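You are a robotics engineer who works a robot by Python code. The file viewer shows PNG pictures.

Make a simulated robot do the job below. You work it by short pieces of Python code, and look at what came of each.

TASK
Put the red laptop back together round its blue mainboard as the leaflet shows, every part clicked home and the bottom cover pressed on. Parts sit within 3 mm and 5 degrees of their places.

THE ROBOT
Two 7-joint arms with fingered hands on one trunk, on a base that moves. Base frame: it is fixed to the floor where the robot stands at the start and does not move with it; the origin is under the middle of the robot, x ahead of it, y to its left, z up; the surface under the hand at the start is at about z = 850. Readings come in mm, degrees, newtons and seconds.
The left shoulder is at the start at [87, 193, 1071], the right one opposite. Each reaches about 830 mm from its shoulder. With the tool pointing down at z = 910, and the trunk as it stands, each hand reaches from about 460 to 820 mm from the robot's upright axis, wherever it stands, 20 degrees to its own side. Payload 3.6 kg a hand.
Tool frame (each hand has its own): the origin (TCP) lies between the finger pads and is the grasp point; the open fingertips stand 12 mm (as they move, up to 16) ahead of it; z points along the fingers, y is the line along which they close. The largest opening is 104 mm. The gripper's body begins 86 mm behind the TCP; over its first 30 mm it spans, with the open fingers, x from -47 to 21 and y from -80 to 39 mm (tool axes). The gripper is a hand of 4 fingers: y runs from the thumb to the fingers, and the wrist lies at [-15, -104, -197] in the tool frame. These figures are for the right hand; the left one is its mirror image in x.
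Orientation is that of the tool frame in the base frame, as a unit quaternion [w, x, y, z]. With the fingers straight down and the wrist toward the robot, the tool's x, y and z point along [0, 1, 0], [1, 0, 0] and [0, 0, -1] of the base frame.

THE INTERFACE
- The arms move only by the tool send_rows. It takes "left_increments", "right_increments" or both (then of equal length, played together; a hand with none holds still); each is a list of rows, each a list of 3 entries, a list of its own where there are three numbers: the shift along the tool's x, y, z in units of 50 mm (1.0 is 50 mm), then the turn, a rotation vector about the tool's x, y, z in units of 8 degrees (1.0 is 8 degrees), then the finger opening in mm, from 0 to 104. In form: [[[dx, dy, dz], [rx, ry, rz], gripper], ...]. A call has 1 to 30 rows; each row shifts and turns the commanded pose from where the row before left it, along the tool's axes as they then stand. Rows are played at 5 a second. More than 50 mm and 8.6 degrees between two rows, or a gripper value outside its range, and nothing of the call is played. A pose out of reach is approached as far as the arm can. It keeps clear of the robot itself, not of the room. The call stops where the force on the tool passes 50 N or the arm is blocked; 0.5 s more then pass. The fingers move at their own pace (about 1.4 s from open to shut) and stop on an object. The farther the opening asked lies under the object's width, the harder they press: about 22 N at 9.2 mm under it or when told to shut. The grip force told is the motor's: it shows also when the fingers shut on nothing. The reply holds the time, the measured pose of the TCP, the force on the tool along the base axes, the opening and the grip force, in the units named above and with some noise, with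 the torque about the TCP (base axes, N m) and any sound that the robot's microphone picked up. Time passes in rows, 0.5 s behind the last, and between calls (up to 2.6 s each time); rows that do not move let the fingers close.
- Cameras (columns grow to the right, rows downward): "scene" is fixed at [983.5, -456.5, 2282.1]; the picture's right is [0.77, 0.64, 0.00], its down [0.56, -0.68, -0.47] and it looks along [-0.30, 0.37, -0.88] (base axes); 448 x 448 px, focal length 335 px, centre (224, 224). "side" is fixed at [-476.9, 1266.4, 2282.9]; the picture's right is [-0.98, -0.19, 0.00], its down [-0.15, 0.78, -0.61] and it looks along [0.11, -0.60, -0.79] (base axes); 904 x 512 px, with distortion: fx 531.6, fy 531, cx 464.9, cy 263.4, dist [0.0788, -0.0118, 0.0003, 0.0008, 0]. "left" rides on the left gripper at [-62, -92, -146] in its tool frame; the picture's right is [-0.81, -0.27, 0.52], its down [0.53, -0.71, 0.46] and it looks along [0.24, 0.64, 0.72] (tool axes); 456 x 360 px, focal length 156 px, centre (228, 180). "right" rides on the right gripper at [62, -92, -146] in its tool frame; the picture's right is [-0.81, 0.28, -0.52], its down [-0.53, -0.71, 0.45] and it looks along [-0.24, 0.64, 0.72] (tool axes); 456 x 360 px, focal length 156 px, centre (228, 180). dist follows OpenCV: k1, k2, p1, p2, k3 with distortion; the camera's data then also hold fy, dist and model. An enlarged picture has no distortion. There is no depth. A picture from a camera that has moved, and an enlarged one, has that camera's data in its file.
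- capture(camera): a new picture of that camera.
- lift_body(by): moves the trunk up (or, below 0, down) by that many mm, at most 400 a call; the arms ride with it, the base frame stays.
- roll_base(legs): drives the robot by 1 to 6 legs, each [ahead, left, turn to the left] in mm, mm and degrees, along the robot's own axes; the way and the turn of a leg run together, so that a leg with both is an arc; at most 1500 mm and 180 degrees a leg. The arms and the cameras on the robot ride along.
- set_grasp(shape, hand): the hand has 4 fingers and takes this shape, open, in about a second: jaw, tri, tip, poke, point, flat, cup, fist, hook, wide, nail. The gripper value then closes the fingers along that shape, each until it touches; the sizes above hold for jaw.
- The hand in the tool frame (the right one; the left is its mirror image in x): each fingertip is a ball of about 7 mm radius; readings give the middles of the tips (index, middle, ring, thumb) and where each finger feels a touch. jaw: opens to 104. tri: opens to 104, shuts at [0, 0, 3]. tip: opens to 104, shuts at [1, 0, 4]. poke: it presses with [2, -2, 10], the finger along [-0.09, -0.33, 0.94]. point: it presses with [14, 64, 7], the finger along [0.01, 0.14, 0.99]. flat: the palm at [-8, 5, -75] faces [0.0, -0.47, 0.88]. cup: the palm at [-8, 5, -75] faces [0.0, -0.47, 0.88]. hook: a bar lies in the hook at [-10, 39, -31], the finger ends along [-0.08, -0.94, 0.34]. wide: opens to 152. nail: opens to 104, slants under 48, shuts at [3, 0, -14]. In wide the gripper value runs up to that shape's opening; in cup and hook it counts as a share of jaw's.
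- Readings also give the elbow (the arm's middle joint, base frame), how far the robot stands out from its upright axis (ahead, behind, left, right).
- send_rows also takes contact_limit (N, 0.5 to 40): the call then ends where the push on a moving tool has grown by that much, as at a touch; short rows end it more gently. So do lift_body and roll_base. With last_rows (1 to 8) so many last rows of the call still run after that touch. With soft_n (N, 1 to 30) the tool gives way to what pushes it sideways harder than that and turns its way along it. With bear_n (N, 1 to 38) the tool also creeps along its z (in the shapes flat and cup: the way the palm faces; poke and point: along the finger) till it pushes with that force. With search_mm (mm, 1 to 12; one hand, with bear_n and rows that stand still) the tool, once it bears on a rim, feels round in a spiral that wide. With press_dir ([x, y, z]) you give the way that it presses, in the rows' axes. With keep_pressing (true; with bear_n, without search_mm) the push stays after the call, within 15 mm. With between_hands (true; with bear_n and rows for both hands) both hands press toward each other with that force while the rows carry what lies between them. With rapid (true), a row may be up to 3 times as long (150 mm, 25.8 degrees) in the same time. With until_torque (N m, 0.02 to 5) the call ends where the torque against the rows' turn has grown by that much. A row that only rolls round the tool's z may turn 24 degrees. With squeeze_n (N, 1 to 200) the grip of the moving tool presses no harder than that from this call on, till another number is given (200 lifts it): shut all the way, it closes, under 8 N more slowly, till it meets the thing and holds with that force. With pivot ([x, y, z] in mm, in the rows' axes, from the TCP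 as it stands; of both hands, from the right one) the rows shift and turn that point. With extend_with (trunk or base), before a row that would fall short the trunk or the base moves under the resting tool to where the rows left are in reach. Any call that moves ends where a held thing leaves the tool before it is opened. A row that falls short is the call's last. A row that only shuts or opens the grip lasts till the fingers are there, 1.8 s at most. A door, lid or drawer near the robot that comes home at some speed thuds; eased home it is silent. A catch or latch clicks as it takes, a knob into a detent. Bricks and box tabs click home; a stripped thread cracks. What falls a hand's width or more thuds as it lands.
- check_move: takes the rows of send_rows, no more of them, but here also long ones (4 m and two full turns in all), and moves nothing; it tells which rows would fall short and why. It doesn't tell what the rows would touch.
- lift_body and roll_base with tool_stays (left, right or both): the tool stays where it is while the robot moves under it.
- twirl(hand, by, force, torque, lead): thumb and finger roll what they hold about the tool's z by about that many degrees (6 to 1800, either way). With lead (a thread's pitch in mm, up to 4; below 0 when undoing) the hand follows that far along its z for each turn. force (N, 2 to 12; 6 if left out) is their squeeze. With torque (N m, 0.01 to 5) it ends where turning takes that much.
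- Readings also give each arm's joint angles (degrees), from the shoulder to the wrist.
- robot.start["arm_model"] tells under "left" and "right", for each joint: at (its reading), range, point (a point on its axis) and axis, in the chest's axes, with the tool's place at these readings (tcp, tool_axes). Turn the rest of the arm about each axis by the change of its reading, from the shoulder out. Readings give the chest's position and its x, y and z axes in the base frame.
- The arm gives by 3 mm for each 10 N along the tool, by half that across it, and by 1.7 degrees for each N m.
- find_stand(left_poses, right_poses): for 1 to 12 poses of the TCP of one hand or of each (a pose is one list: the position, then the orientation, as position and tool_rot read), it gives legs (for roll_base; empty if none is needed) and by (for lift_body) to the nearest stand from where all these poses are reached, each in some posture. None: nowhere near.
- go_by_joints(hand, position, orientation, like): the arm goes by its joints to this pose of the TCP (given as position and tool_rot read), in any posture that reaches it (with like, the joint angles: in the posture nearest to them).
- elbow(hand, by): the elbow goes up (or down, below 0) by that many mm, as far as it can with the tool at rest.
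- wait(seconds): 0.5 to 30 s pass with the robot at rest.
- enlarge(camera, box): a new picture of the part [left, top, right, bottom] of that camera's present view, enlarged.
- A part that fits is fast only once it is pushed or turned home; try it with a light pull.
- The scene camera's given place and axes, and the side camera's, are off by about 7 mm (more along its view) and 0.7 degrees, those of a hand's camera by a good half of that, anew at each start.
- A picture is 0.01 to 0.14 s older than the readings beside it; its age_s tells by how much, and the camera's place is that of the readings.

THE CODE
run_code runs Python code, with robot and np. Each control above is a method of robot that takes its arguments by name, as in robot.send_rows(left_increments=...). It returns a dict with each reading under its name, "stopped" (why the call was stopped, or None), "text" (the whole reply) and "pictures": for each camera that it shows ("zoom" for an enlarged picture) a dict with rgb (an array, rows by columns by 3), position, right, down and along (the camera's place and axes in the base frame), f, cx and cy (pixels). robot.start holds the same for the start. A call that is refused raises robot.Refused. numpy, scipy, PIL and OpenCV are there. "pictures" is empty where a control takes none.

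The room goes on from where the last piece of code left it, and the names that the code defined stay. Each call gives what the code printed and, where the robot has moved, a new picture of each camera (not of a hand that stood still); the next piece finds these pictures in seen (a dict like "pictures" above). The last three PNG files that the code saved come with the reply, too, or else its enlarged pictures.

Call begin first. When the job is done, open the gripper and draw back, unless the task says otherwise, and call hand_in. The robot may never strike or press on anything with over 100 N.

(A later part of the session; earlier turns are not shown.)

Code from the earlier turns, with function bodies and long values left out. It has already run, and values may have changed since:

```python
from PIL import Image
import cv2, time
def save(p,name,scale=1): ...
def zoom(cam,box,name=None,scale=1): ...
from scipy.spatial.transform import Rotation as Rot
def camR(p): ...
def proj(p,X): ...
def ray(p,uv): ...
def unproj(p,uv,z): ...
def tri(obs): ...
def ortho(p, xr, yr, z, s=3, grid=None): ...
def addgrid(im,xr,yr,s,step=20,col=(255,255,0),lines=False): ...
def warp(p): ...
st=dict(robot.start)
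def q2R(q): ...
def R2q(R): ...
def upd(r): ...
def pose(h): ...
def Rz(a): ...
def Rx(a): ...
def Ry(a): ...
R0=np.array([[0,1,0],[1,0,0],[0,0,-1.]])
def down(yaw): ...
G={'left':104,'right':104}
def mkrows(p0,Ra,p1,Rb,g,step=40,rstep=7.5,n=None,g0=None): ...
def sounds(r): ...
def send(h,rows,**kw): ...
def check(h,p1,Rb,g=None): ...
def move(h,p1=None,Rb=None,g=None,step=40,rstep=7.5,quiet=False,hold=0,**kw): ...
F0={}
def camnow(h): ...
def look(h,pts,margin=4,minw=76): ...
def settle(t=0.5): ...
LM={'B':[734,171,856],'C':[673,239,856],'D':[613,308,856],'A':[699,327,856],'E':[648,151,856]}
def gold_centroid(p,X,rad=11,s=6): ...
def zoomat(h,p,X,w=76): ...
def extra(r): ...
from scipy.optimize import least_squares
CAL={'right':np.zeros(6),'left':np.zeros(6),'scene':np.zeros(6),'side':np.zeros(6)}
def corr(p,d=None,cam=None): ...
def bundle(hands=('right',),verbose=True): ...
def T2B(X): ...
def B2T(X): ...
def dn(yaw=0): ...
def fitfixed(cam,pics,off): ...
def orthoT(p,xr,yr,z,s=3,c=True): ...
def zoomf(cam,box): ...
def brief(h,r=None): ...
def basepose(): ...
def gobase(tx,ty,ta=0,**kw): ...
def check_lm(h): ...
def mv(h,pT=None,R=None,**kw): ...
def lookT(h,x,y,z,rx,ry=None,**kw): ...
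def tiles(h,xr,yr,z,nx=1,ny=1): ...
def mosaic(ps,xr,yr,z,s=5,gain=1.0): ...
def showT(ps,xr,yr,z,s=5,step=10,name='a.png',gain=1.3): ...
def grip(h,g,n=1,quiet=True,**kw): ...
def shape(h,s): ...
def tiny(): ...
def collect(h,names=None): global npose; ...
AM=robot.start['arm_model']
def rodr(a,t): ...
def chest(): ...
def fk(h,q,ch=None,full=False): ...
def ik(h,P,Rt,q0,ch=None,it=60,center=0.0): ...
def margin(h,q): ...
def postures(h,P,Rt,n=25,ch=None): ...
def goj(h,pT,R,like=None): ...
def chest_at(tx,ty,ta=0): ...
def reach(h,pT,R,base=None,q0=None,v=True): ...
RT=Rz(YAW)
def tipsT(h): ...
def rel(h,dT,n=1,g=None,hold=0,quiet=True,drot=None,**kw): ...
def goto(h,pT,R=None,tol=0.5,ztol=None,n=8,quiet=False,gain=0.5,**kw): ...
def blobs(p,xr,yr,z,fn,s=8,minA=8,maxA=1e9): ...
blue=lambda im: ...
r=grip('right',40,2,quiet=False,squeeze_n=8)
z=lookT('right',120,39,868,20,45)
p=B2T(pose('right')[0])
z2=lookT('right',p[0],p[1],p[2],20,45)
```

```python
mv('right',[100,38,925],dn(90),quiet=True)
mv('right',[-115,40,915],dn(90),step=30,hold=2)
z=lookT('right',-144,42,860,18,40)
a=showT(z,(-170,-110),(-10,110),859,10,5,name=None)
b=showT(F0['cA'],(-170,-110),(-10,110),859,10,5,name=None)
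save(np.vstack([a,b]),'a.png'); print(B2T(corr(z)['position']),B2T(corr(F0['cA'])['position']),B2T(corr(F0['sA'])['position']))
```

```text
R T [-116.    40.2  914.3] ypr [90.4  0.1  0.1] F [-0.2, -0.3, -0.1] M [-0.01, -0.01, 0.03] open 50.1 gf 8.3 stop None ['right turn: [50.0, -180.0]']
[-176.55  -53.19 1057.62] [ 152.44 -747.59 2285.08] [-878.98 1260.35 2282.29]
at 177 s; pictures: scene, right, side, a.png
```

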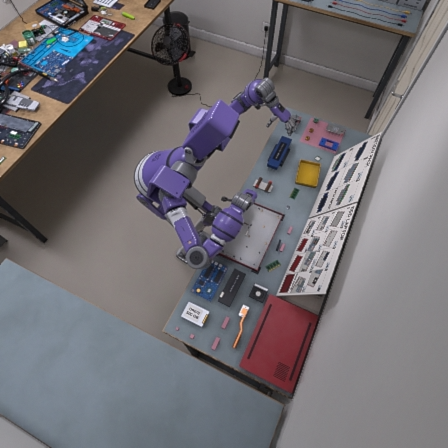

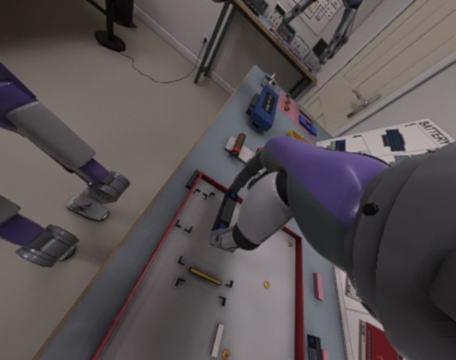

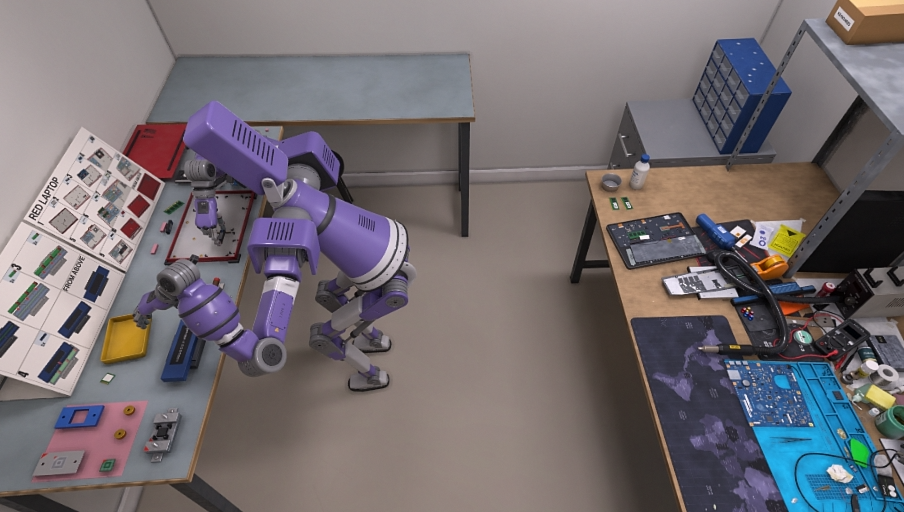

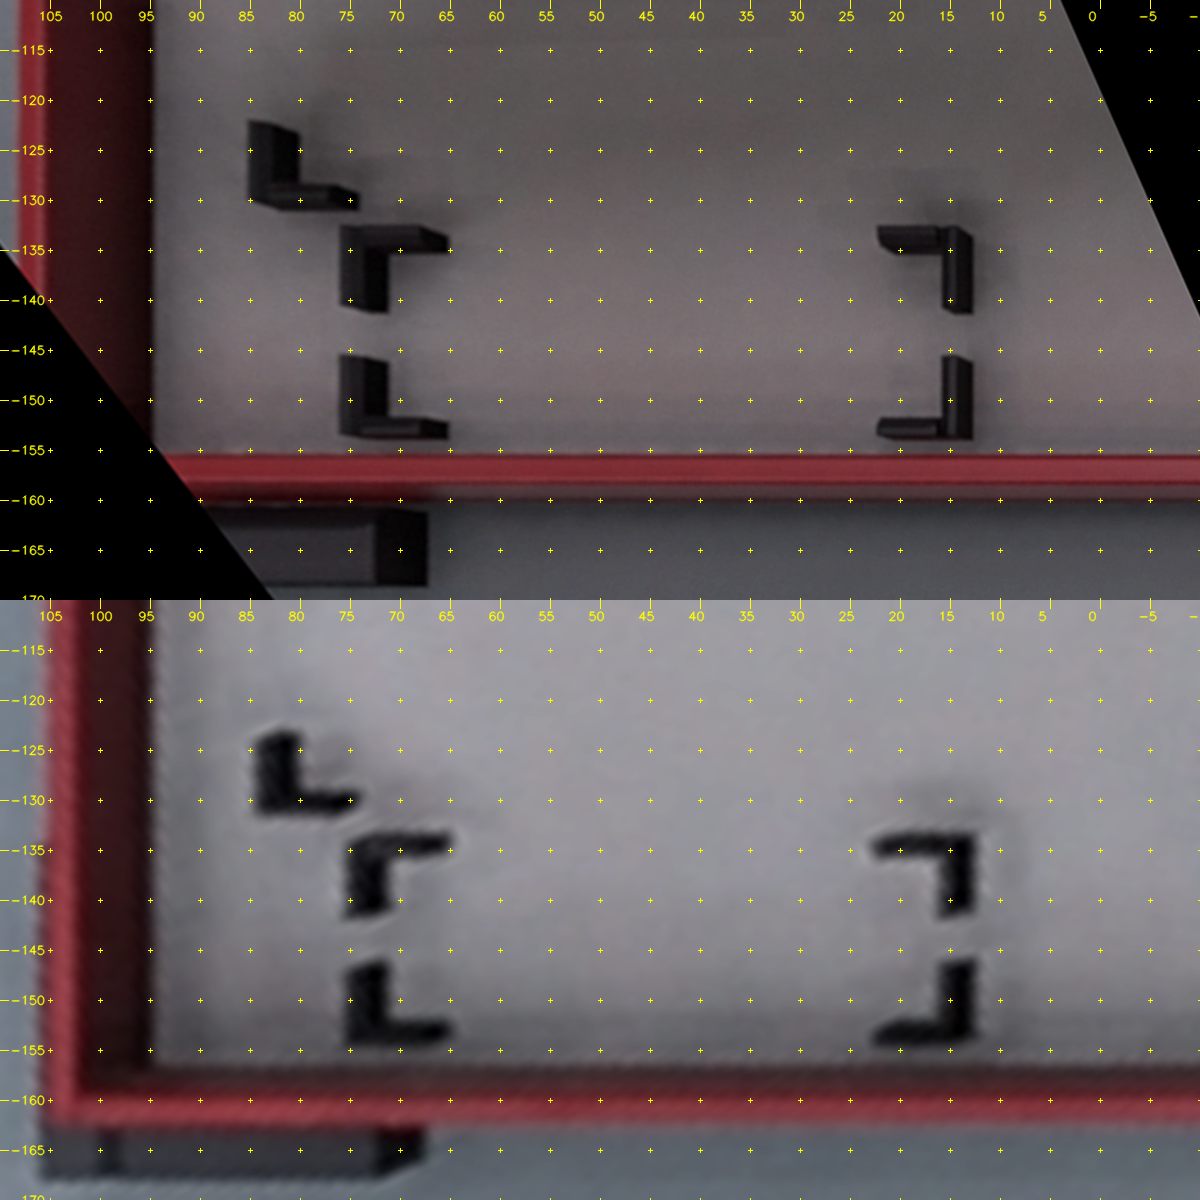

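```python
def drawT(p,segs,col=(0,255,0),scale=2,im=None):
    q=corr(p)
    if im is None: im=np.array(Image.fromarray(p['rgb']).resize((p['rgb'].shape[1]*scale,p['rgb'].shape[0]*scale),Image.LANCZOS)); im=np.clip(im*1.35,0,255).astype(np.uint8)
    for sg in segs:
        uv=(proj(q,T2B(sg))*scale-0.5)*16
        cv2.polylines(im,[uv.round().astype(np.int32)],False,col,1,cv2.LINE_AA,4)
    return im
def rect(cx,cy,lx,ly,z,yaw=0):
    P=np.array([[1,1,0],[1,-1,0],[-1,-1,0],[-1,1,0],[1,1,0]])*np.array([lx/2,ly/2,0]); return P@Rz(yaw).T+np.array([cx,cy,z])
goto('right',[-142.9,45,890],dn(90),step=15,quiet=True,n=2)
goto('right',[-142.9,45,877.5],dn(90),step=5,tol=0.4)
p=B2T(pose('right')[0])
z=lookT('right',-144,43,864,14,36)
bl=blobs(z,(-165,-120),(0,90),p[2]-1.8,blue); print(bl,bl.mean(0))
im=drawT(z,[rect(-143.6,43,20.6,60.4,859)]); im=drawT(z,[rect(*bl.mean(0)[:2],15,55,p[2]-1.8),rect(*bl.mean(0)[:2],15,55,p[2]-10.8)],(255,255,0),im=im)
save(im,'a.png')
```

```text
it 1 R T [-142.9   44.7  877.6] ypr [89.9 -0.2 -0.3] F [0.9, 0.6, 0.0] M [0.0, -0.04, -0.02] open 50.1 gf 8.1 stop None ['right turn: [20.0, -190.0]']
[[-143.23   66.69   22.95]
 [-143.94   23.08   22.78]] [-143.59   44.89   22.87]
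at 180 s; pictures: scene, right, side, a.png
```

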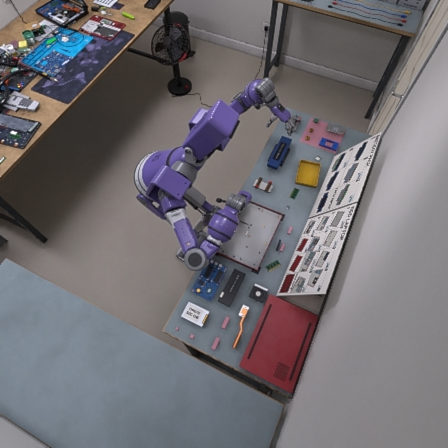

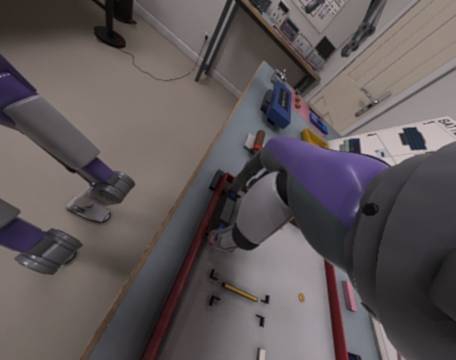

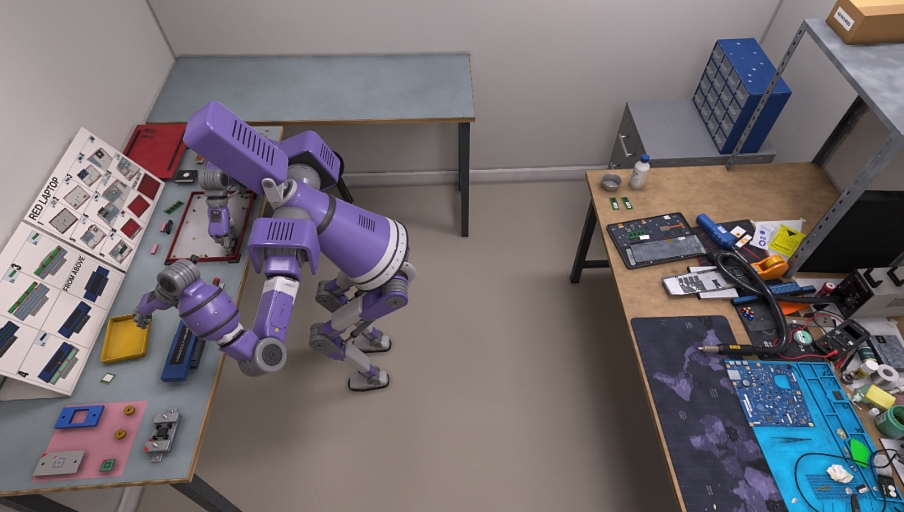

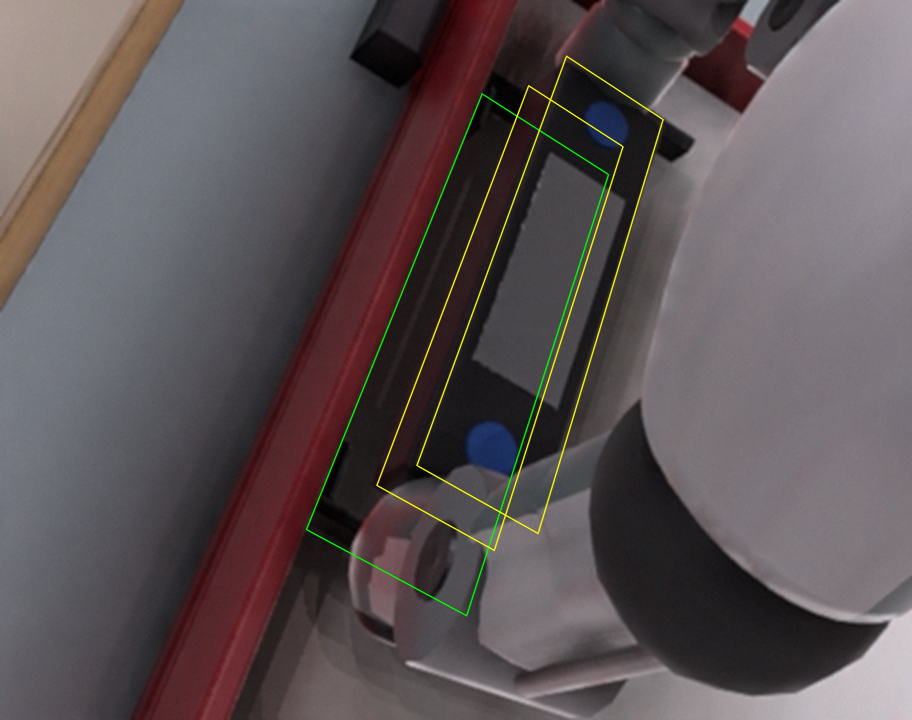

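```python
print(st['right_fingertips'],st['right_touch'])
r=rel('right',(0,0,15),n=2); print(st['right_fingertips'],st['right_touch'])
print(st['left_joint angles'])
for pT,R in [([-90,260,930],dn(-30)),([-100,250,930],dn(0)),([-60,250,930],dn(-45))]: reach('left',pT,R)
mv('left',[-60,300,1000],dn(-20))
mv('left',[-70,250,925],dn(-20),hold=2)
p=B2T(pose('right')[0])
zl=lookT('left',p[0],p[1],p[2],25,45); print(B2T(corr(zl)['position']))
z=lookT('right',p[0],p[1],p[2],14,36)
save(np.hstack([drawT(zl,[rect(p[0]-.7,p[1],15,55,p[2]-1.8),rect(p[0]-.7,p[1],15,55,p[2]-10.8)]),drawT(z,[rect(p[0]-.7,p[1],15,55,p[2]-1.8),rect(p[0]-.7,p[1],15,55,p[2]-10.8)])]),'a.png')
```

```text
[[0.0, 32.4, 3.7], [-8.0, -2.7, -57.3], [-25.5, -4.4, -65.5], [0.5, -33.3, 3.6]] [[-0.1, 27.0, 3.2], None, None, [0.9, -29.2, 2.4]]
[[0.0, 32.4, 3.7], [-8.0, -2.7, -57.3], [-25.5, -4.4, -65.5], [0.5, -33.3, 3.6]] [[0.2, 25.9, 3.8], None, None, [0.7, -28.3, 3.2]]
[39.4, 74.8, 46.2, 128.4, 87.9, -108.2, 28.2]
l [-90, 260, 930] [ 22. 108.  20. 143.  85. -48.  36.] err 0.0 marg 1 elbow [-354.  547. 1167.]
l [-100, 250, 930] [  9. 116.  36. 144.  71. -66.  86.] err 75.3 marg 0 elbow [-317.  525. 1200.]
l [-60, 250, 930] [  6. 110.  33. 132. 100. -44.   9.] err 0.0 marg 12 elbow [-323.  540. 1168.]
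L T [-59.2 301.5 996.3] ypr [-20.2   0.2  -0.1] F [-0.2, 0.0, 0.1] M [-0.02, 0.01, -0.01] open 103.6 gf 0.1 stop None ['left turn: [200.0, -140.0]']
L T [-70.2 251.4 925.9] ypr [-20.    0.1  -0.1] F [0.6, 0.7, 0.3] M [-0.04, 0.03, 0.04] open 103.6 gf 0.2 stop None ['left turn: [220.0, 0.0]']
[-179.39  224.83 1071.  ]
at 183 s; pictures: scene, right, left, side, a.png
```

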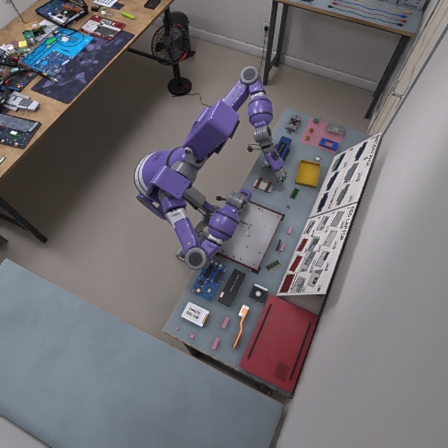

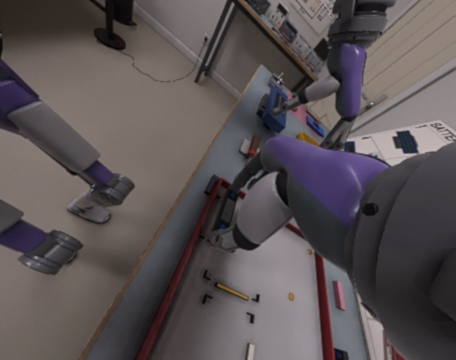

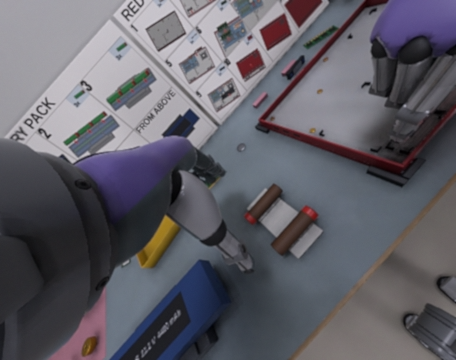

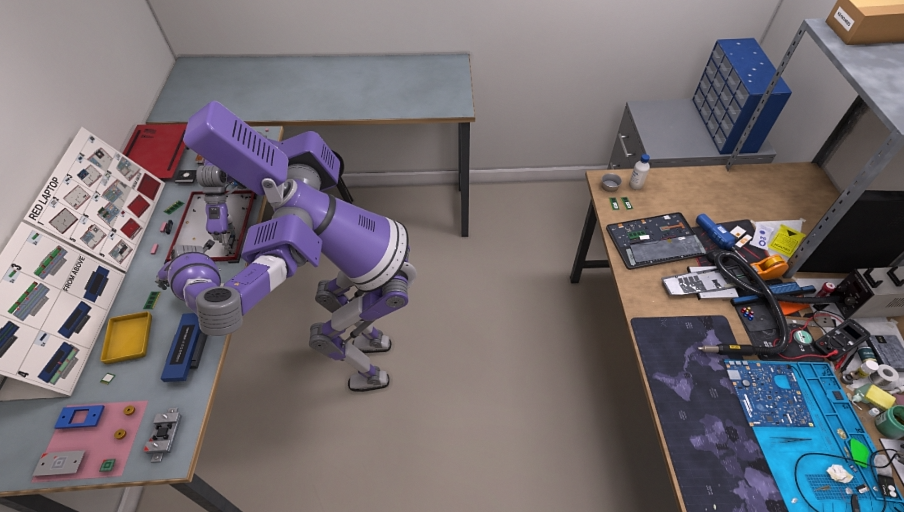

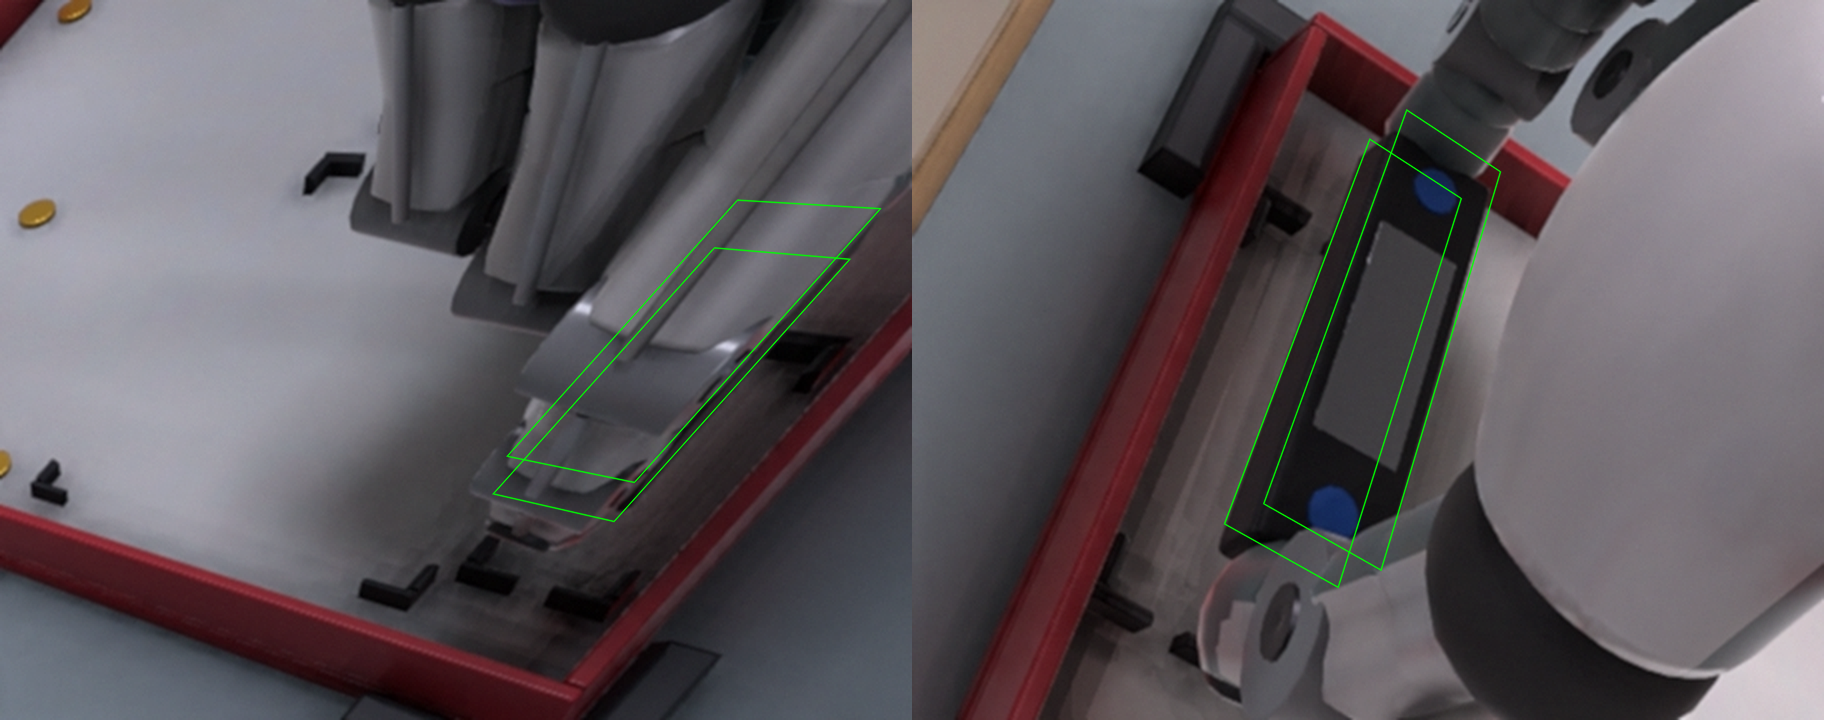

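```python
def spk_in_hand(dz=1.8,v=True):
    p=B2T(pose('right')[0]); z=lookT('right',p[0],p[1],p[2],14,36)
    bl=blobs(z,(p[0]-20,p[0]+20),(p[1]-45,p[1]+45),p[2]-dz,blue); t=np.array(st['right_fingertips'])
    if v: print('t',st['time'],'TCP',np.round(p,1),'dots rel',np.round(bl[:,:2]-p[:2],2).tolist(),np.round(bl[:,2],1),'tips mid',np.round((t[0]+t[3])/2,1),st['right_opening'])
    return bl,z
spk_in_hand()
for i in range(4):
    settle(1.0); spk_in_hand()
for i in range(2):
    rel('right',(0,0,5),hold=1); spk_in_hand()
    rel('right',(0,0,-5),hold=1); spk_in_hand()
tiny()
```

```text
t 183.2 TCP [-142.6   45.3  893.9] dots rel [[-0.46, -24.37], [-0.94, 19.04]] [23. 24.] tips mid [-0.2 -0.8  3.2] 49.9
t 184.2 TCP [-142.5   45.1  893.7] dots rel [[-0.99, 18.87], [-1.28, -24.49]] [23.2 22. ] tips mid [ 0.4 -0.9  3.1] 49.9
t 185.2 TCP [-142.5   45.2  893.8] dots rel [[-0.98, 18.88], [-1.29, -24.47]] [22.4 21.7] tips mid [ 0.6 -0.8  3.2] 49.6
t 186.2 TCP [-142.5   45.2  893.8] dots rel [[-0.96, 19.01], [-1.04, -24.31]] [23.7 21.5] tips mid [ 0.  -0.9  3.6] 50.0
t 187.2 TCP [-142.5   45.2  893.8] dots rel [[-0.99, 18.91], [-1.05, -24.41]] [24.1 21.7] tips mid [ 0.  -0.9  3.6] 50.0
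t 187.8 TCP [-142.4   46.   897.4] dots rel [[-0.96, 19.95], [-0.99, -23.46]] [24.4 22. ] tips mid [ 0.  -0.9  3.6] 50.0
t 188.3 TCP [-143.2   44.8  894. ] dots rel [[-0.63, 19.58], [-0.82, -23.33]] [21.1 20.3] tips mid [ 0.  -0.9  3.6] 50.0
t 189.0 TCP [-142.4   44.3  896.7] dots rel [[0.54, -21.16], [0.6, 22.86]] [21.8 23.4] tips mid [ 0.  -0.9  3.6] 50.0
t 189.5 TCP [-142.    45.5  893. ] dots rel [[-0.13, 20.09], [-0.33, -23.09]] [23.5 21.4] tips mid [ 0.  -0.9  3.6] 50.0
at 190 s; pictures: scene, side, t.png
```

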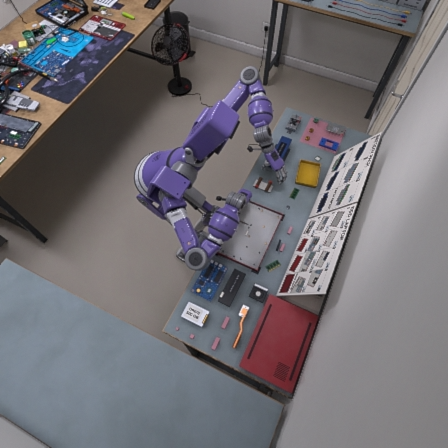

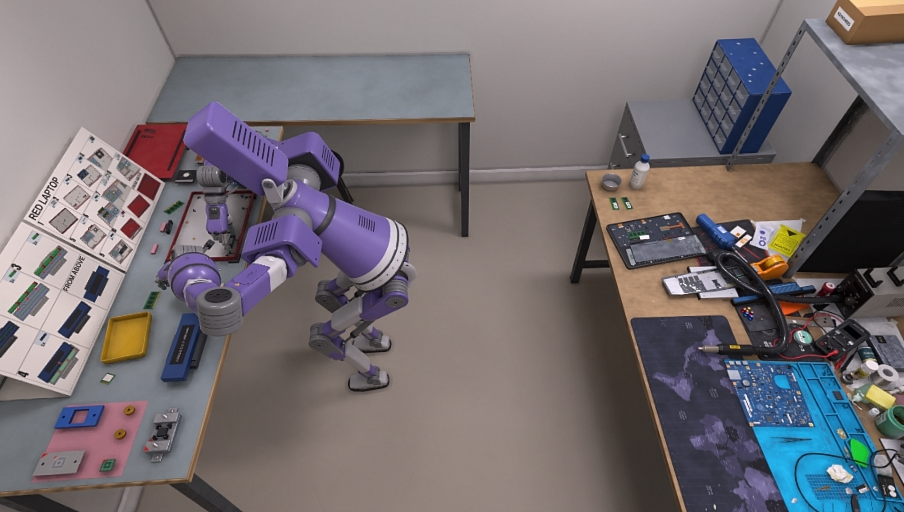

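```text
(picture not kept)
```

```python
CAMOFF={'right':np.array([62,-92,-146.]),'left':np.array([-62,-92,-146.])}
def fixedzoom(h,box=[190,170,266,230]):
    z=dict(robot.enlarge(camera=h,box=box)['pictures']['zoom']); z['cam']=h; return z
def dots_px():
    z=fixedzoom('right',[185,175,261,235]); im=cv2.GaussianBlur(z['rgb'].astype(np.float32),(0,0),1)
    n,lab,stt,cen=cv2.connectedComponentsWithStats(blue(im).astype(np.uint8))
    p,R=pose('right')
    print(st['time'],np.round(B2T(p),1),'cam in tool',np.round(R.T@(z['position']-p),1),[np.round(cen[i],1).tolist() for i in range(1,n) if stt[i,4]>100],z['age_s'])
dots_px()
for i in range(3):
    rel('right',(0,0,5),hold=1); dots_px(); settle(0.5); dots_px()
    rel('right',(0,0,-5),hold=1); dots_px(); settle(0.5); dots_px()
tiny()
```

```text
189.5 [-142.    45.5  893. ] cam in tool [  62.2  -92.6 -145.6] [[288.8, 120.3], [225.3, 310.4]] 0.019
190.1 [-142.2   44.9  898.1] cam in tool [  62.6  -92.6 -146. ] [[288.6, 120.2], [225.3, 310.4]] 0.021
190.6 [-142.2   44.9  898.3] cam in tool [  62.6  -92.6 -146. ] [[288.7, 120.3], [225.2, 310.3]] 0.033
191.2 [-142.6   45.2  893.6] cam in tool [  63.1  -92.  -147.1] [[288.7, 120.2], [225.3, 310.4]] 0.025
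191.7 [-142.6   45.2  893.4] cam in tool [  63.   -92.3 -146.9] [[288.8, 120.3], [225.3, 310.4]] 0.036
192.3 [-142.4   44.9  897.8] cam in tool [  64.   -92.  -146.9] [[288.6, 120.2], [225.3, 310.4]] 0.029
192.8 [-142.2   45.   897.8] cam in tool [  64.1  -92.3 -146.7] [[288.6, 120.4], [225.2, 310.3]] 0.04
193.3 [-143.    44.8  893. ] cam in tool [  61.8  -92.7 -147. ] [[288.7, 120.2], [225.2, 310.3]] 0.032
193.8 [-143.2   44.8  893. ] cam in tool [  61.7  -92.8 -147. ] [[288.7, 120.4], [225.1, 310.2]] 0.044
194.3 [-143.4   44.6  897.7] cam in tool [  62.4  -92.3 -147.4] [[288.7, 120.2], [225.3, 310.4]] 0.036
194.8 [-143.2   44.6  897.7] cam in tool [  62.4  -92.3 -147.4] [[288.7, 120.3], [225.3, 310.4]] 0.014
195.3 [-142.6   45.6  894. ] cam in tool [  62.   -92.2 -146.3] [[288.7, 120.2], [225.3, 310.3]] 0.039
195.8 [-142.8   45.6  894. ] cam in tool [  61.9  -92.1 -146.3] [[288.8, 120.2], [225.3, 310.4]] 0.018
at 196 s; pictures: scene, side, t.png
```

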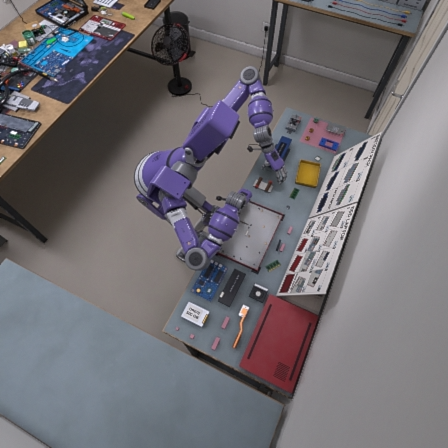

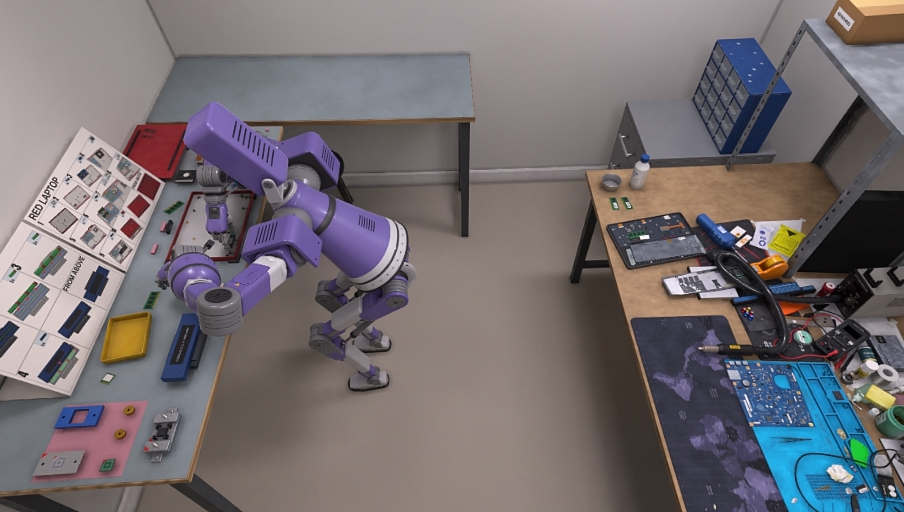

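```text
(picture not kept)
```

```python
p0=corr(camnow('right'),cam='right')
def box_at(p,X,w=76):
    uv=proj(p,X);Hh,Ww=p['rgb'].shape[:2]; hh=w*Hh/Ww
    c=[np.clip(uv[0],w/2,Ww-w/2),np.clip(uv[1],hh/2,Hh-hh/2)]
    return [int(round(c[0]-w/2)),int(round(c[1]-hh/2)),int(round(c[0]+w/2)),int(round(c[1]+hh/2))]
bx=box_at(p0,LM['C']); zref=corr(fixedzoom('right',bx))
def truemove():
    z=fixedzoom('right',bx); q=dict(zref); q['rgb']=z['rgb']
    o,_=gold_centroid(q,LM['C']); return -((o[1]-LM['C'])@RT)[:2]
t0=truemove(); cum=np.zeros(3)
for d in [(.5,0,0)]*6+[(-.5,0,0)]*8+[(.5,0,0)]*2+[(0,.5,0)]*4+[(0,-.5,0)]*6+[(0,1,0)]:
    rel('right',d,hold=1); cum+=d
    print(cum[:2],np.round(truemove()-t0,2),np.round(B2T(pose('right')[0]),1),np.round(B2T(fk('right',st['right_joint angles'])[0]),1))
tiny()
```

```text
[0.5 0. ] [-0.04 -0.03] [-142.8   45.6  894. ] [-142.3   45.1  893.6]
[1. 0.] [-0.61 -0.86] [-143.1   44.1  893.3] [-142.3   44.8  893.2]
[1.5 0. ] [-0.45 -0.65] [-143.    44.2  893.4] [-142.3   44.5  893. ]
[2. 0.] [ 1.02 -0.9 ] [-141.5   44.2  893.3] [-140.8   44.3  892.9]
[2.5 0. ] [ 1.71 -0.7 ] [-140.6   45.3  892. ] [-140.    44.7  893. ]
[3. 0.] [ 1.84 -0.58] [-140.6   45.3  892.1] [-139.6   44.7  893.4]
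[2.5 0. ] [ 1.8  -0.54] [-140.7   45.3  892.1] [-139.6   44.7  893.4]
[2. 0.] [ 0.95 -0.93] [-141.4   44.1  893.5] [-140.8   44.3  892.9]
[1.5 0. ] [ 0.85 -1.02] [-141.4   44.1  893.5] [-140.8   44.3  892.9]
[1. 0.] [ 0.34 -0.23] [-140.9   45.5  893.1] [-140.7   45.4  893.1]
[0.5 0. ] [-0.42 -0.52] [-141.7   45.2  892.7] [-142.3   45.   893.1]
[0. 0.] [-0.56 -0.65] [-141.6   45.2  892.6] [-142.2   45.1  893.1]
[-0.5  0. ] [-0.54 -0.67] [-141.6   45.2  892.6] [-142.2   45.1  893.1]
[-1.  0.] [-1.81 -0.25] [-142.9   43.7  893.1] [-143.2   45.2  893.2]
[-0.5  0. ] [-1.84 -0.18] [-142.9   43.7  893.1] [-143.1   45.2  893.2]
[0. 0.] [-1.84 -0.17] [-142.9   43.7  893.1] [-143.1   45.2  893.2]
[0.  0.5] [-1.09  0.19] [-142.9   45.1  893.6] [-142.5   45.5  892.7]
[0. 1.] [-0.91  0.27] [-142.8   45.2  893.7] [-142.5   45.5  892.7]
[0.  1.5] [-1.45  1.17] [-143.2   46.7  893. ] [-142.5   46.6  893.4]
[0. 2.] [-1.92  2.08] [-142.8   47.2  892. ] [-143.3   47.7  893.1]
[0.  1.5] [-1.37  1.24] [-141.    47.1  893.6] [-142.4   46.6  892.9]
[0. 1.] [-1.49  1.17] [-141.    47.1  893.5] [-142.4   46.6  892.9]
[0.  0.5] [-0.97  0.28] [-142.5   45.5  893.1] [-142.5   46.1  893.3]
[0. 0.] [-1.09  0.25] [-142.5   45.5  893.1] [-142.5   46.1  893.3]
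[ 0.  -0.5] [-0.56 -0.56] [-141.5   43.8  892.7] [-141.9   44.9  892.6]
[ 0. -1.] [-0.67 -0.66] [-141.5   43.7  892.6] [-141.9   45.   892.6]
[0. 0.] [-1.14  0.18] [-142.5   46.1  892.9] [-142.2   45.6  893.2]
at 210 s; pictures: scene, side, t.png
```

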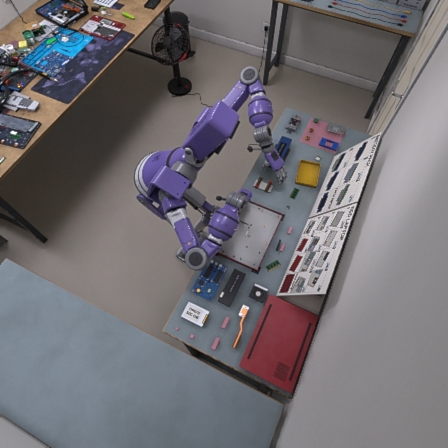

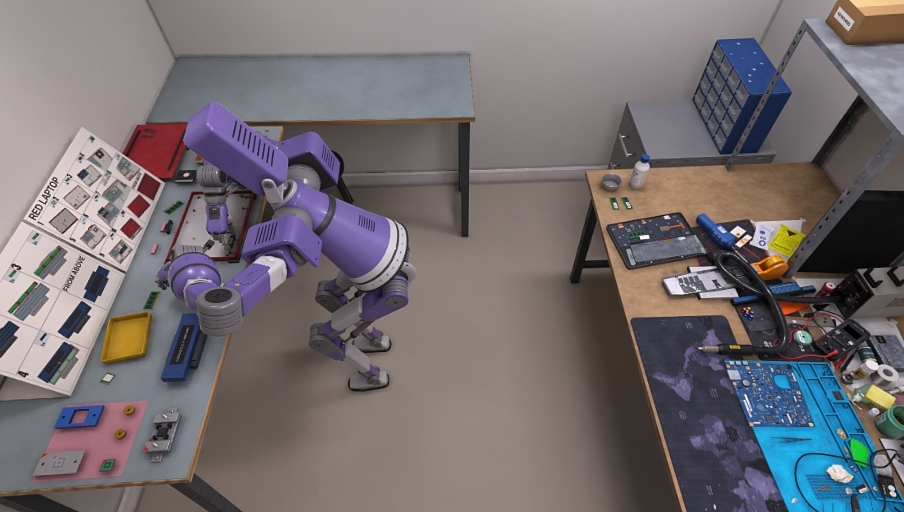

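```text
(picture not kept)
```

```python
def skew(a): return np.array([[0,-a[2],a[1]],[a[2],0,-a[0]],[-a[1],a[0],0]])
def fkJ(h,q,ch=None):
    m=AM[h]; cp,cR=ch or chest(); R=np.eye(3); t=np.zeros(3); fr=[(cR,cp)]
    for i in range(7):
        a=np.array(m['axis'][i]);a/=np.linalg.norm(a);p=np.array(m['point'][i])
        Ri=rodr(a,np.radians(q[i]-m['at'][i])); t=t+R@(p-Ri@p); R=R@Ri
        fr.append((cR@R,cR@(R@p+t)+cp))
    P=cR@(R@np.array(m['tcp'])+t)+cp; Rt=cR@R@np.array(m['tool_axes']).T
    u,s_,vt=np.linalg.svd(Rt); Rt=u@vt
    J=np.zeros((6,48))
    for i,(Ri,pi) in enumerate(fr):
        J[:3,6*i:6*i+3]=Ri; J[:3,6*i+3:6*i+6]=-skew(P-pi)@Ri*np.pi/180; J[3:,6*i+3:6*i+6]=Ri
    return P,Rt,J
PRI=np.tile([0.6]*3+[0.08]*3,8)
KF={h:dict(A=np.diag(1/PRI**2),b=np.zeros(48),x=np.zeros(48),lastq=None,log=[]) for h in('left','right')}
Wn=np.array([1/0.65]*3+[1/0.15]*3)
def upd(r):
    for k,v in r.items():
        if k!='pictures': st[k]=v
    for h in('left','right'):
        if h+'_joint angles' not in r: continue
        q=np.array(st[h+'_joint angles']); K=KF[h]
        if K['lastq'] is not None and abs(q-K['lastq']).max()<0.25: continue
        if np.linalg.norm(st[h+'_ft_force'])>3: continue
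        K['lastq']=q; P,Rt,J=fkJ(h,q)
        res=np.concatenate([np.array(st[h+'_position'])-P,Rot.from_matrix(q2R(st[h+'_tool_rot'])@Rt.T).as_rotvec(degrees=True)])
        inn=res-J@K['x']; K['log'].append((q,res,inn))
        if len(K['log'])>15 and np.linalg.norm(inn[:3])>4: continue
        Jw=J*Wn[:,None]; K['A']+=Jw.T@Jw; K['b']+=Jw.T@(res*Wn); K['x']=np.linalg.solve(K['A'],K['b'])
    return r
def rawpose(h): return np.array(st[h+'_position'],float),q2R(st[h+'_tool_rot'])
def pose(h):
    P,Rt,J=fkJ(h,np.array(st[h+'_joint angles'])); d=J@KF[h]['x']
    P=P+d[:3]; Rt=Rot.from_rotvec(d[3:],degrees=True).as_matrix()@Rt
    p,R=rawpose(h); w=0.25 if np.linalg.norm(p-P)<3 else 1.0
    return P+w*(p-P),Rot.from_rotvec(w*Rot.from_matrix(R@Rt.T).as_rotvec()).as_matrix()@Rt
CAMLOG={'left':[],'right':[]}
def logcam(h):
    c=robot.capture(camera=h)['pictures'][h]; p,R=pose(h)
    CAMLOG[h].append((R.T@(c['position']-p),camR(c)@R)); return c
chs=[]
for pp,yw in [([-143,45,930],90),([-120,20,940],80),([-143,-60,930],90),([-143,-160,920],90),([-100,-100,950],70),([0,-50,950],60),([80,-60,940],90),([60,30,940],100),([-40,0,930],110),([-100,30,920],90),([-130,45,910],90),([-143,45,905],90)]:
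    mv('right',pp,dn(yw),quiet=True,step=30); logcam('right'); chs.append(st['chest position'])
    rel('right',(3,2,-3)); logcam('right'); chs.append(st['chest position'])
print(np.array([l[2] for l in KF['right']['log']]).std(0),np.array([l[1] for l in KF['right']['log']]).mean(0),np.array([l[1] for l in KF['right']['log']]).std(0))
cp=np.array([c[0] for c in CAMLOG['right']]); print(cp.mean(0),cp.std(0))
Rs=Rot.from_matrix([c[1] for c in CAMLOG['right']]); print(Rs.mean().as_matrix(),(Rs*Rs.mean().inv()).as_rotvec(degrees=True).std(0)); print(np.std(chs,0))
```

```text
[0.86 0.64 1.04 0.07 0.1  0.08] [ 0.16 -0.42  0.4  -0.02 -0.04  0.  ] [0.88 0.61 1.02 0.06 0.1  0.08]
[  62.37  -92.42 -147.03] [0.68 0.64 0.84]
[[-0.81  0.27 -0.52]
 [-0.53 -0.71  0.46]
 [-0.24  0.64  0.72]] [0.08 0.05 0.08]
[0.41 0.29 1.03]
at 229 s; pictures: scene, right, side
```

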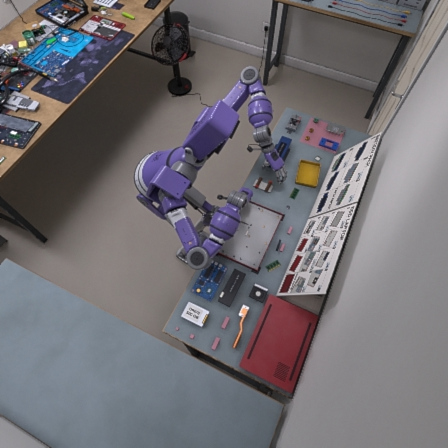

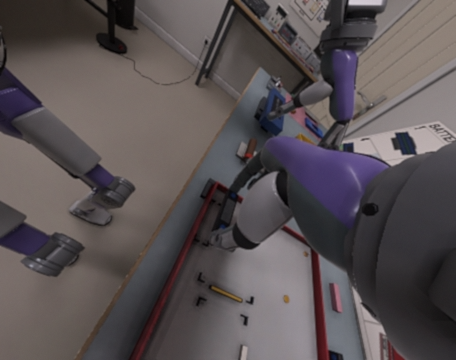

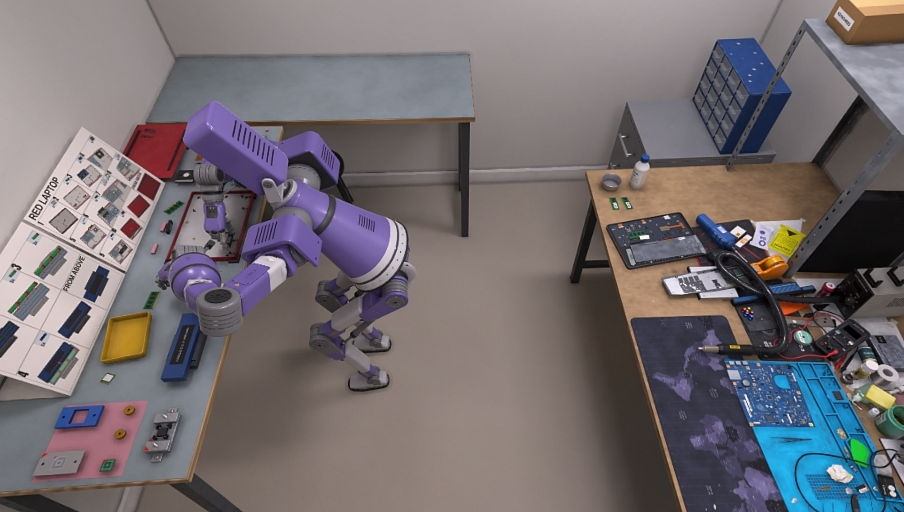

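```python
lg=KF['right']['log']; print(len(lg),len(chs))
for l,c_,cm in zip(lg,chs,CAMLOG['right']): print(np.round(l[1],2),c_,np.round(cm[0],1))
print(st['chest axes'],st['robot x, y, heading'],st['trunk travel left (down, up)'])
```

```text
24 24
[-0.4  -0.53 -0.48  0.    0.03  0.05] [243.7, 198.1, 1078.9] [  63.1  -92.  -148.1]
[ 1.16  1.31  0.3  -0.03  0.07  0.  ] [243.8, 198.1, 1078.9] [  63.6  -93.1 -146.7]
[ 0.17  0.09 -0.07 -0.18  0.1  -0.03] [243.6, 198.0, 1078.9] [  62.   -92.1 -147.2]
[ 1.96  0.09  1.14 -0.08 -0.   -0.16] [243.6, 198.1, 1078.9] [  62.7  -92.8 -146.1]
[ 0.25 -0.69  0.87  0.02  0.01  0.09] [243.2, 197.7, 1081.6] [  62.2  -92.6 -146. ]
[-0.42 -0.32  0.65  0.02 -0.12 -0.03] [243.3, 197.7, 1081.6] [  62.7  -92.1 -147.3]
[-0.41 -0.24  1.07 -0.05 -0.01 -0.03] [243.1, 197.7, 1081.6] [  61.9  -92.2 -146.5]
[ 0.28 -1.15  1.29 -0.04 -0.06  0.05] [243.1, 197.6, 1081.6] [  63.4  -91.6 -146.5]
[-0.34 -1.14 -0.19 -0.   -0.05 -0.09] [242.5, 198.0, 1081.5] [  61.8  -92.5 -146. ]
[ 2.02 -0.67 -1.27 -0.04  0.06  0.05] [242.7, 198.3, 1081.5] [  60.9  -92.1 -146.1]
[ 1.54 -0.69 -1.49 -0.04 -0.15 -0.05] [242.6, 198.2, 1081.0] [  62.6  -92.7 -146.1]
[ 1.04 -0.6  -1.79 -0.11 -0.09 -0.13] [242.7, 198.2, 1081.0] [  61.4  -92.2 -146.5]
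[ 0.63 -0.8  -0.27 -0.11 -0.06 -0.05] [242.7, 198.3, 1081.0] [  61.1  -91.9 -146.3]
[-0.49 -0.13  1.17  0.02 -0.14  0.13] [243.4, 197.5, 1079.7] [  61.4  -91.2 -147.3]
[-1.39 -0.32  1.63  0.11  0.06 -0.03] [243.9, 198.1, 1079.4] [  62.7  -92.1 -147.9]
[-1.22 -0.44  1.95  0.01 -0.12  0.02] [243.9, 198.2, 1079.4] [  62.6  -92.  -148.1]
[-0.89  0.72  0.02 -0.01  0.1   0.12] [243.7, 198.7, 1081.5] [  62.9  -93.2 -146.6]
[-0.43 -1.62  2.02 -0.08  0.17  0.01] [243.8, 198.7, 1081.5] [  62.7  -92.9 -145.7]
[-0.35 -0.96 -0.63 -0.04 -0.04  0.14] [243.2, 198.1, 1079.7] [  62.   -91.4 -147.4]
[ 0.07 -0.97  0.18  0.03 -0.06 -0.11] [243.3, 198.2, 1079.7] [  62.9  -93.1 -147.9]
[-0.15 -0.41  0.91 -0.03 -0.27  0.01] [243.2, 198.1, 1079.7] [  63.2  -91.9 -148.5]
[ 0.49 -0.56  1.2  -0.03 -0.1  -0.02] [243.3, 198.2, 1079.7] [  62.6  -93.1 -148.1]
[ 0.48  0.21  0.28  0.07 -0.04  0.05] [243.3, 198.2, 1079.9] [  62.5  -93.7 -147.7]
[ 0.26 -0.32  1.16  0.07 -0.12  0.01] [243.3, 198.2, 1079.9] [  62.3  -93.6 -148.1]
[[0.8051, 0.1846, -0.5637], [-0.2235, 0.9747, 0.0], [0.5494, 0.126, 0.826]] [175.2, 183.3, 12.9] [-300.0, 237.0]
at 229 s; pictures: none, as the robot has not moved
```

```python
def pose(h):
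    P,Rt,J=fkJ(h,np.array(st[h+'_joint angles'])); d=J@KF[h]['x']
    P=P+d[:3]; Rt=Rot.from_rotvec(d[3:],degrees=True).as_matrix()@Rt
    p,R=rawpose(h); w=0.55 if np.linalg.norm(p-P)<4 else 1.0
    return P+w*(p-P),Rot.from_rotvec(0.5*Rot.from_matrix(R@Rt.T).as_rotvec()).as_matrix()@Rt
# camera in the tool frame (as given, before CAL)
EXT={'right':(np.array([62.2,-92.3,-146.5]),Rs.mean().as_matrix())}
Mx=np.diag([-1,1,1.]); Rl=EXT['right'][1]@Mx; Rl[0]*=-1
EXT['left']=(Mx@EXT['right'][0],Rl); print(Rl, camR(camnow('left'))@pose('left')[1])
def tool_from_cam(q,h):
    """q: corrected camera -> tool pose"""
    d=CAL[h]; Rc=Rot.from_rotvec(d[3:6],degrees=True).as_matrix().T@camR(q); pc=np.asarray(q['position'])-d[:3]@Rc
    Rt=Rc.T@EXT[h][1]; return pc-Rt@EXT[h][0],Rt
_corr0=corr
def corr(p,d=None,cam=None):
    if d is None and 'fix' in p:
        q=dict(p); q.update(p['fix']); return q
    return _corr0(p,d,cam)
gold=lambda im:(((im[...,0]+im[...,1])/2-im[...,2])>0.22*im[...,0]+4)&(im[...,1]>0.5*im[...,0])
def disc(p,XT,fn,dia,s=8):
    """centre of a coloured disc near XT (T frame); None if not round or of another size"""
    rad=dia/2+5; xr=(XT[0]-rad,XT[0]+rad);yr=(XT[1]-rad,XT[1]+rad)
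    im=cv2.GaussianBlur(orthoT(p,xr,yr,XT[2],s).astype(np.float32),(0,0),1.2)
    m=fn(im).astype(np.uint8); cs,_=cv2.findContours(m,cv2.RETR_EXTERNAL,cv2.CHAIN_APPROX_NONE)
    if not cs: return None
    c=max(cs,key=cv2.contourArea); hull=cv2.convexHull(c); M=cv2.moments(hull)
    if M['m00']<10 or c.min()==0 or c.max()>=m.shape[0]-1: return None
    d=2*np.sqrt(M['m00']/np.pi)/s; ev=np.linalg.eigvalsh([[M['mu20'],M['mu11']],[M['mu11'],M['mu02']]])
    if not(0.88<d/dia<1.15) or np.sqrt(ev[0]/ev[1])<0.8: return None
    return np.array([xr[1]-(M['m01']/M['m00']+.5)/s,yr[1]-(M['m10']/M['m00']+.5)/s,XT[2]])
MARK={k:(B2T(LM[k]),gold,9.3,0.2 if k in'AE' else 0.1) for k in LM}
VP={}
def locate(h,v=True,names=None):
    c=camnow(h); c=dict(c); c['cam']=h; q0=corr(c); obs=[]
    for k,(XT,fn,dia,sg) in MARK.items():
        if names and k not in names: continue
        z=zoomat(h,q0,T2B(XT))
        if z is None: continue
        P=disc(z,XT,fn,dia)
        if P is not None: obs.append((k,T2B(XT),ray(corr(z),proj(corr(z),T2B(P)))@camR(q0).T,sg))
    R0_=camR(q0); p0_=np.asarray(q0['position'])
    def res(x):
        R=Rot.from_rotvec(x[3:],degrees=True).as_matrix()@R0_; out=[]
        for k,X,dc,sg in obs: out+=list(np.cross(R@(X-p0_-x[:3]),dc)/sg)
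        return np.array(out+list(x[:3]/0.7)+list(x[3:]/0.09))
    s=least_squares(res,np.zeros(6),loss='soft_l1',f_scale=2); x=s.x
    R=Rot.from_rotvec(x[3:],degrees=True).as_matrix()@R0_
    fix=dict(position=p0_+x[:3],right=R[0],down=R[1],along=R[2])
    P,Rt=tool_from_cam(fix,h); VP[h]=dict(fix=fix,P=P,R=Rt,key=tuple(c['position']),n=len(obs))
    if v: print(' loc',[o[0] for o in obs],'d',np.round(x,2),'rms',round(float(np.sqrt(np.mean(s.fun[:-6]**2))),2) if obs else None,'TCP',np.round(B2T(P),2),'ypr',np.round(Rot.from_matrix(RT.T@Rt@R0.T).as_euler('ZYX',degrees=True),2),'est',np.round(B2T(pose(h)[0]),1))
    return B2T(P),Rt
def fixed(z):
    h=z['cam']
    if h in VP and VP[h]['key']==tuple(z['position']): z['fix']=VP[h]['fix']
    return z
_lookT=lookT
def lookT(*a,**k): return fixed(_lookT(*a,**k))
for i in range(3):
    P,Rt=locate('right'); z=lookT('right',P[0],P[1],P[2],14,36)
    bl=blobs(z,(P[0]-20,P[0]+20),(P[1]-45,P[1]+45),P[2]-1.8,blue); print(bl[:,:2]-P[:2],bl.mean(0)[:2]-P[:2])
    rel('right',(0,0,-5))
tiny()
```

```text
[[-0.81 -0.27  0.52]
 [ 0.53 -0.71  0.46]
 [ 0.24  0.64  0.72]] [[-0.81 -0.28  0.52]
 [ 0.53 -0.71  0.45]
 [ 0.24  0.64  0.73]]
 loc ['C', 'A'] d [ 0.14  1.14  0.57 -0.05 -0.02  0.06] rms 0.18 TCP [-140.34   47.57  903.5 ] ypr [90.2  -0.29  0.39] est [-140.7   47.9  901.8]
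[[  0.37  20.59]
 [  0.31 -22.82]] [ 0.34 -1.12]
 loc ['C', 'A'] d [-0.09  0.96  0.45 -0.06 -0.02  0.05] rms 0.12 TCP [-140.09   48.15  898.22] ypr [90.32 -0.28  0.17] est [-140.8   48.6  897.3]
[[  0.36 -22.83]
 [  0.39  20.61]] [ 0.37 -1.11]
 loc ['C', 'A'] d [ 0.73  0.06  1.14  0.02 -0.05  0.07] rms 0.27 TCP [-141.31   47.82  893.36] ypr [90.24 -0.24  0.25] est [-141.7   48.2  892.4]
[[  0.35 -22.82]
 [  0.4   20.56]] [ 0.37 -1.13]
at 231 s; pictures: scene, right, side, t.png
```

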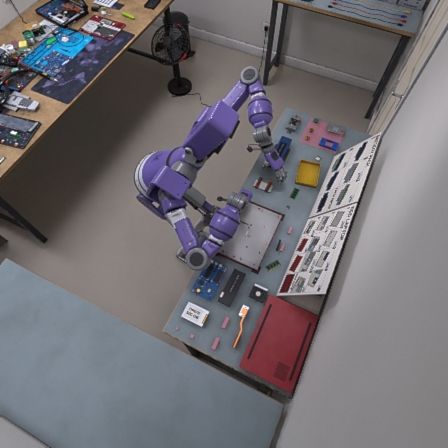

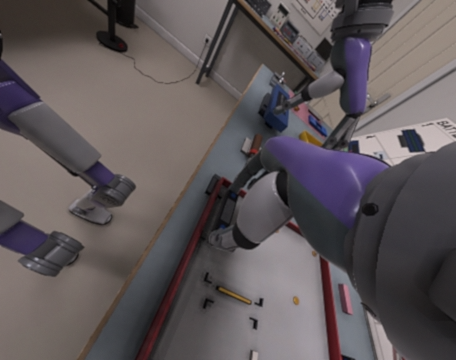

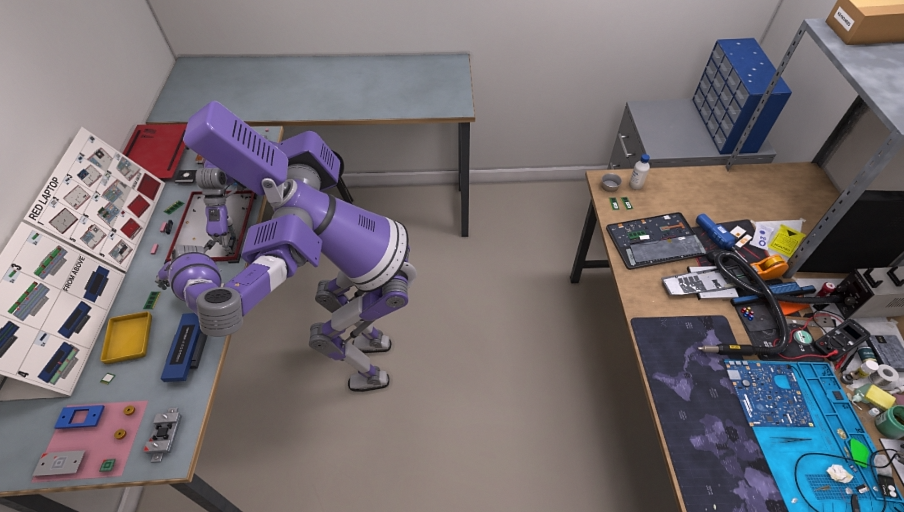

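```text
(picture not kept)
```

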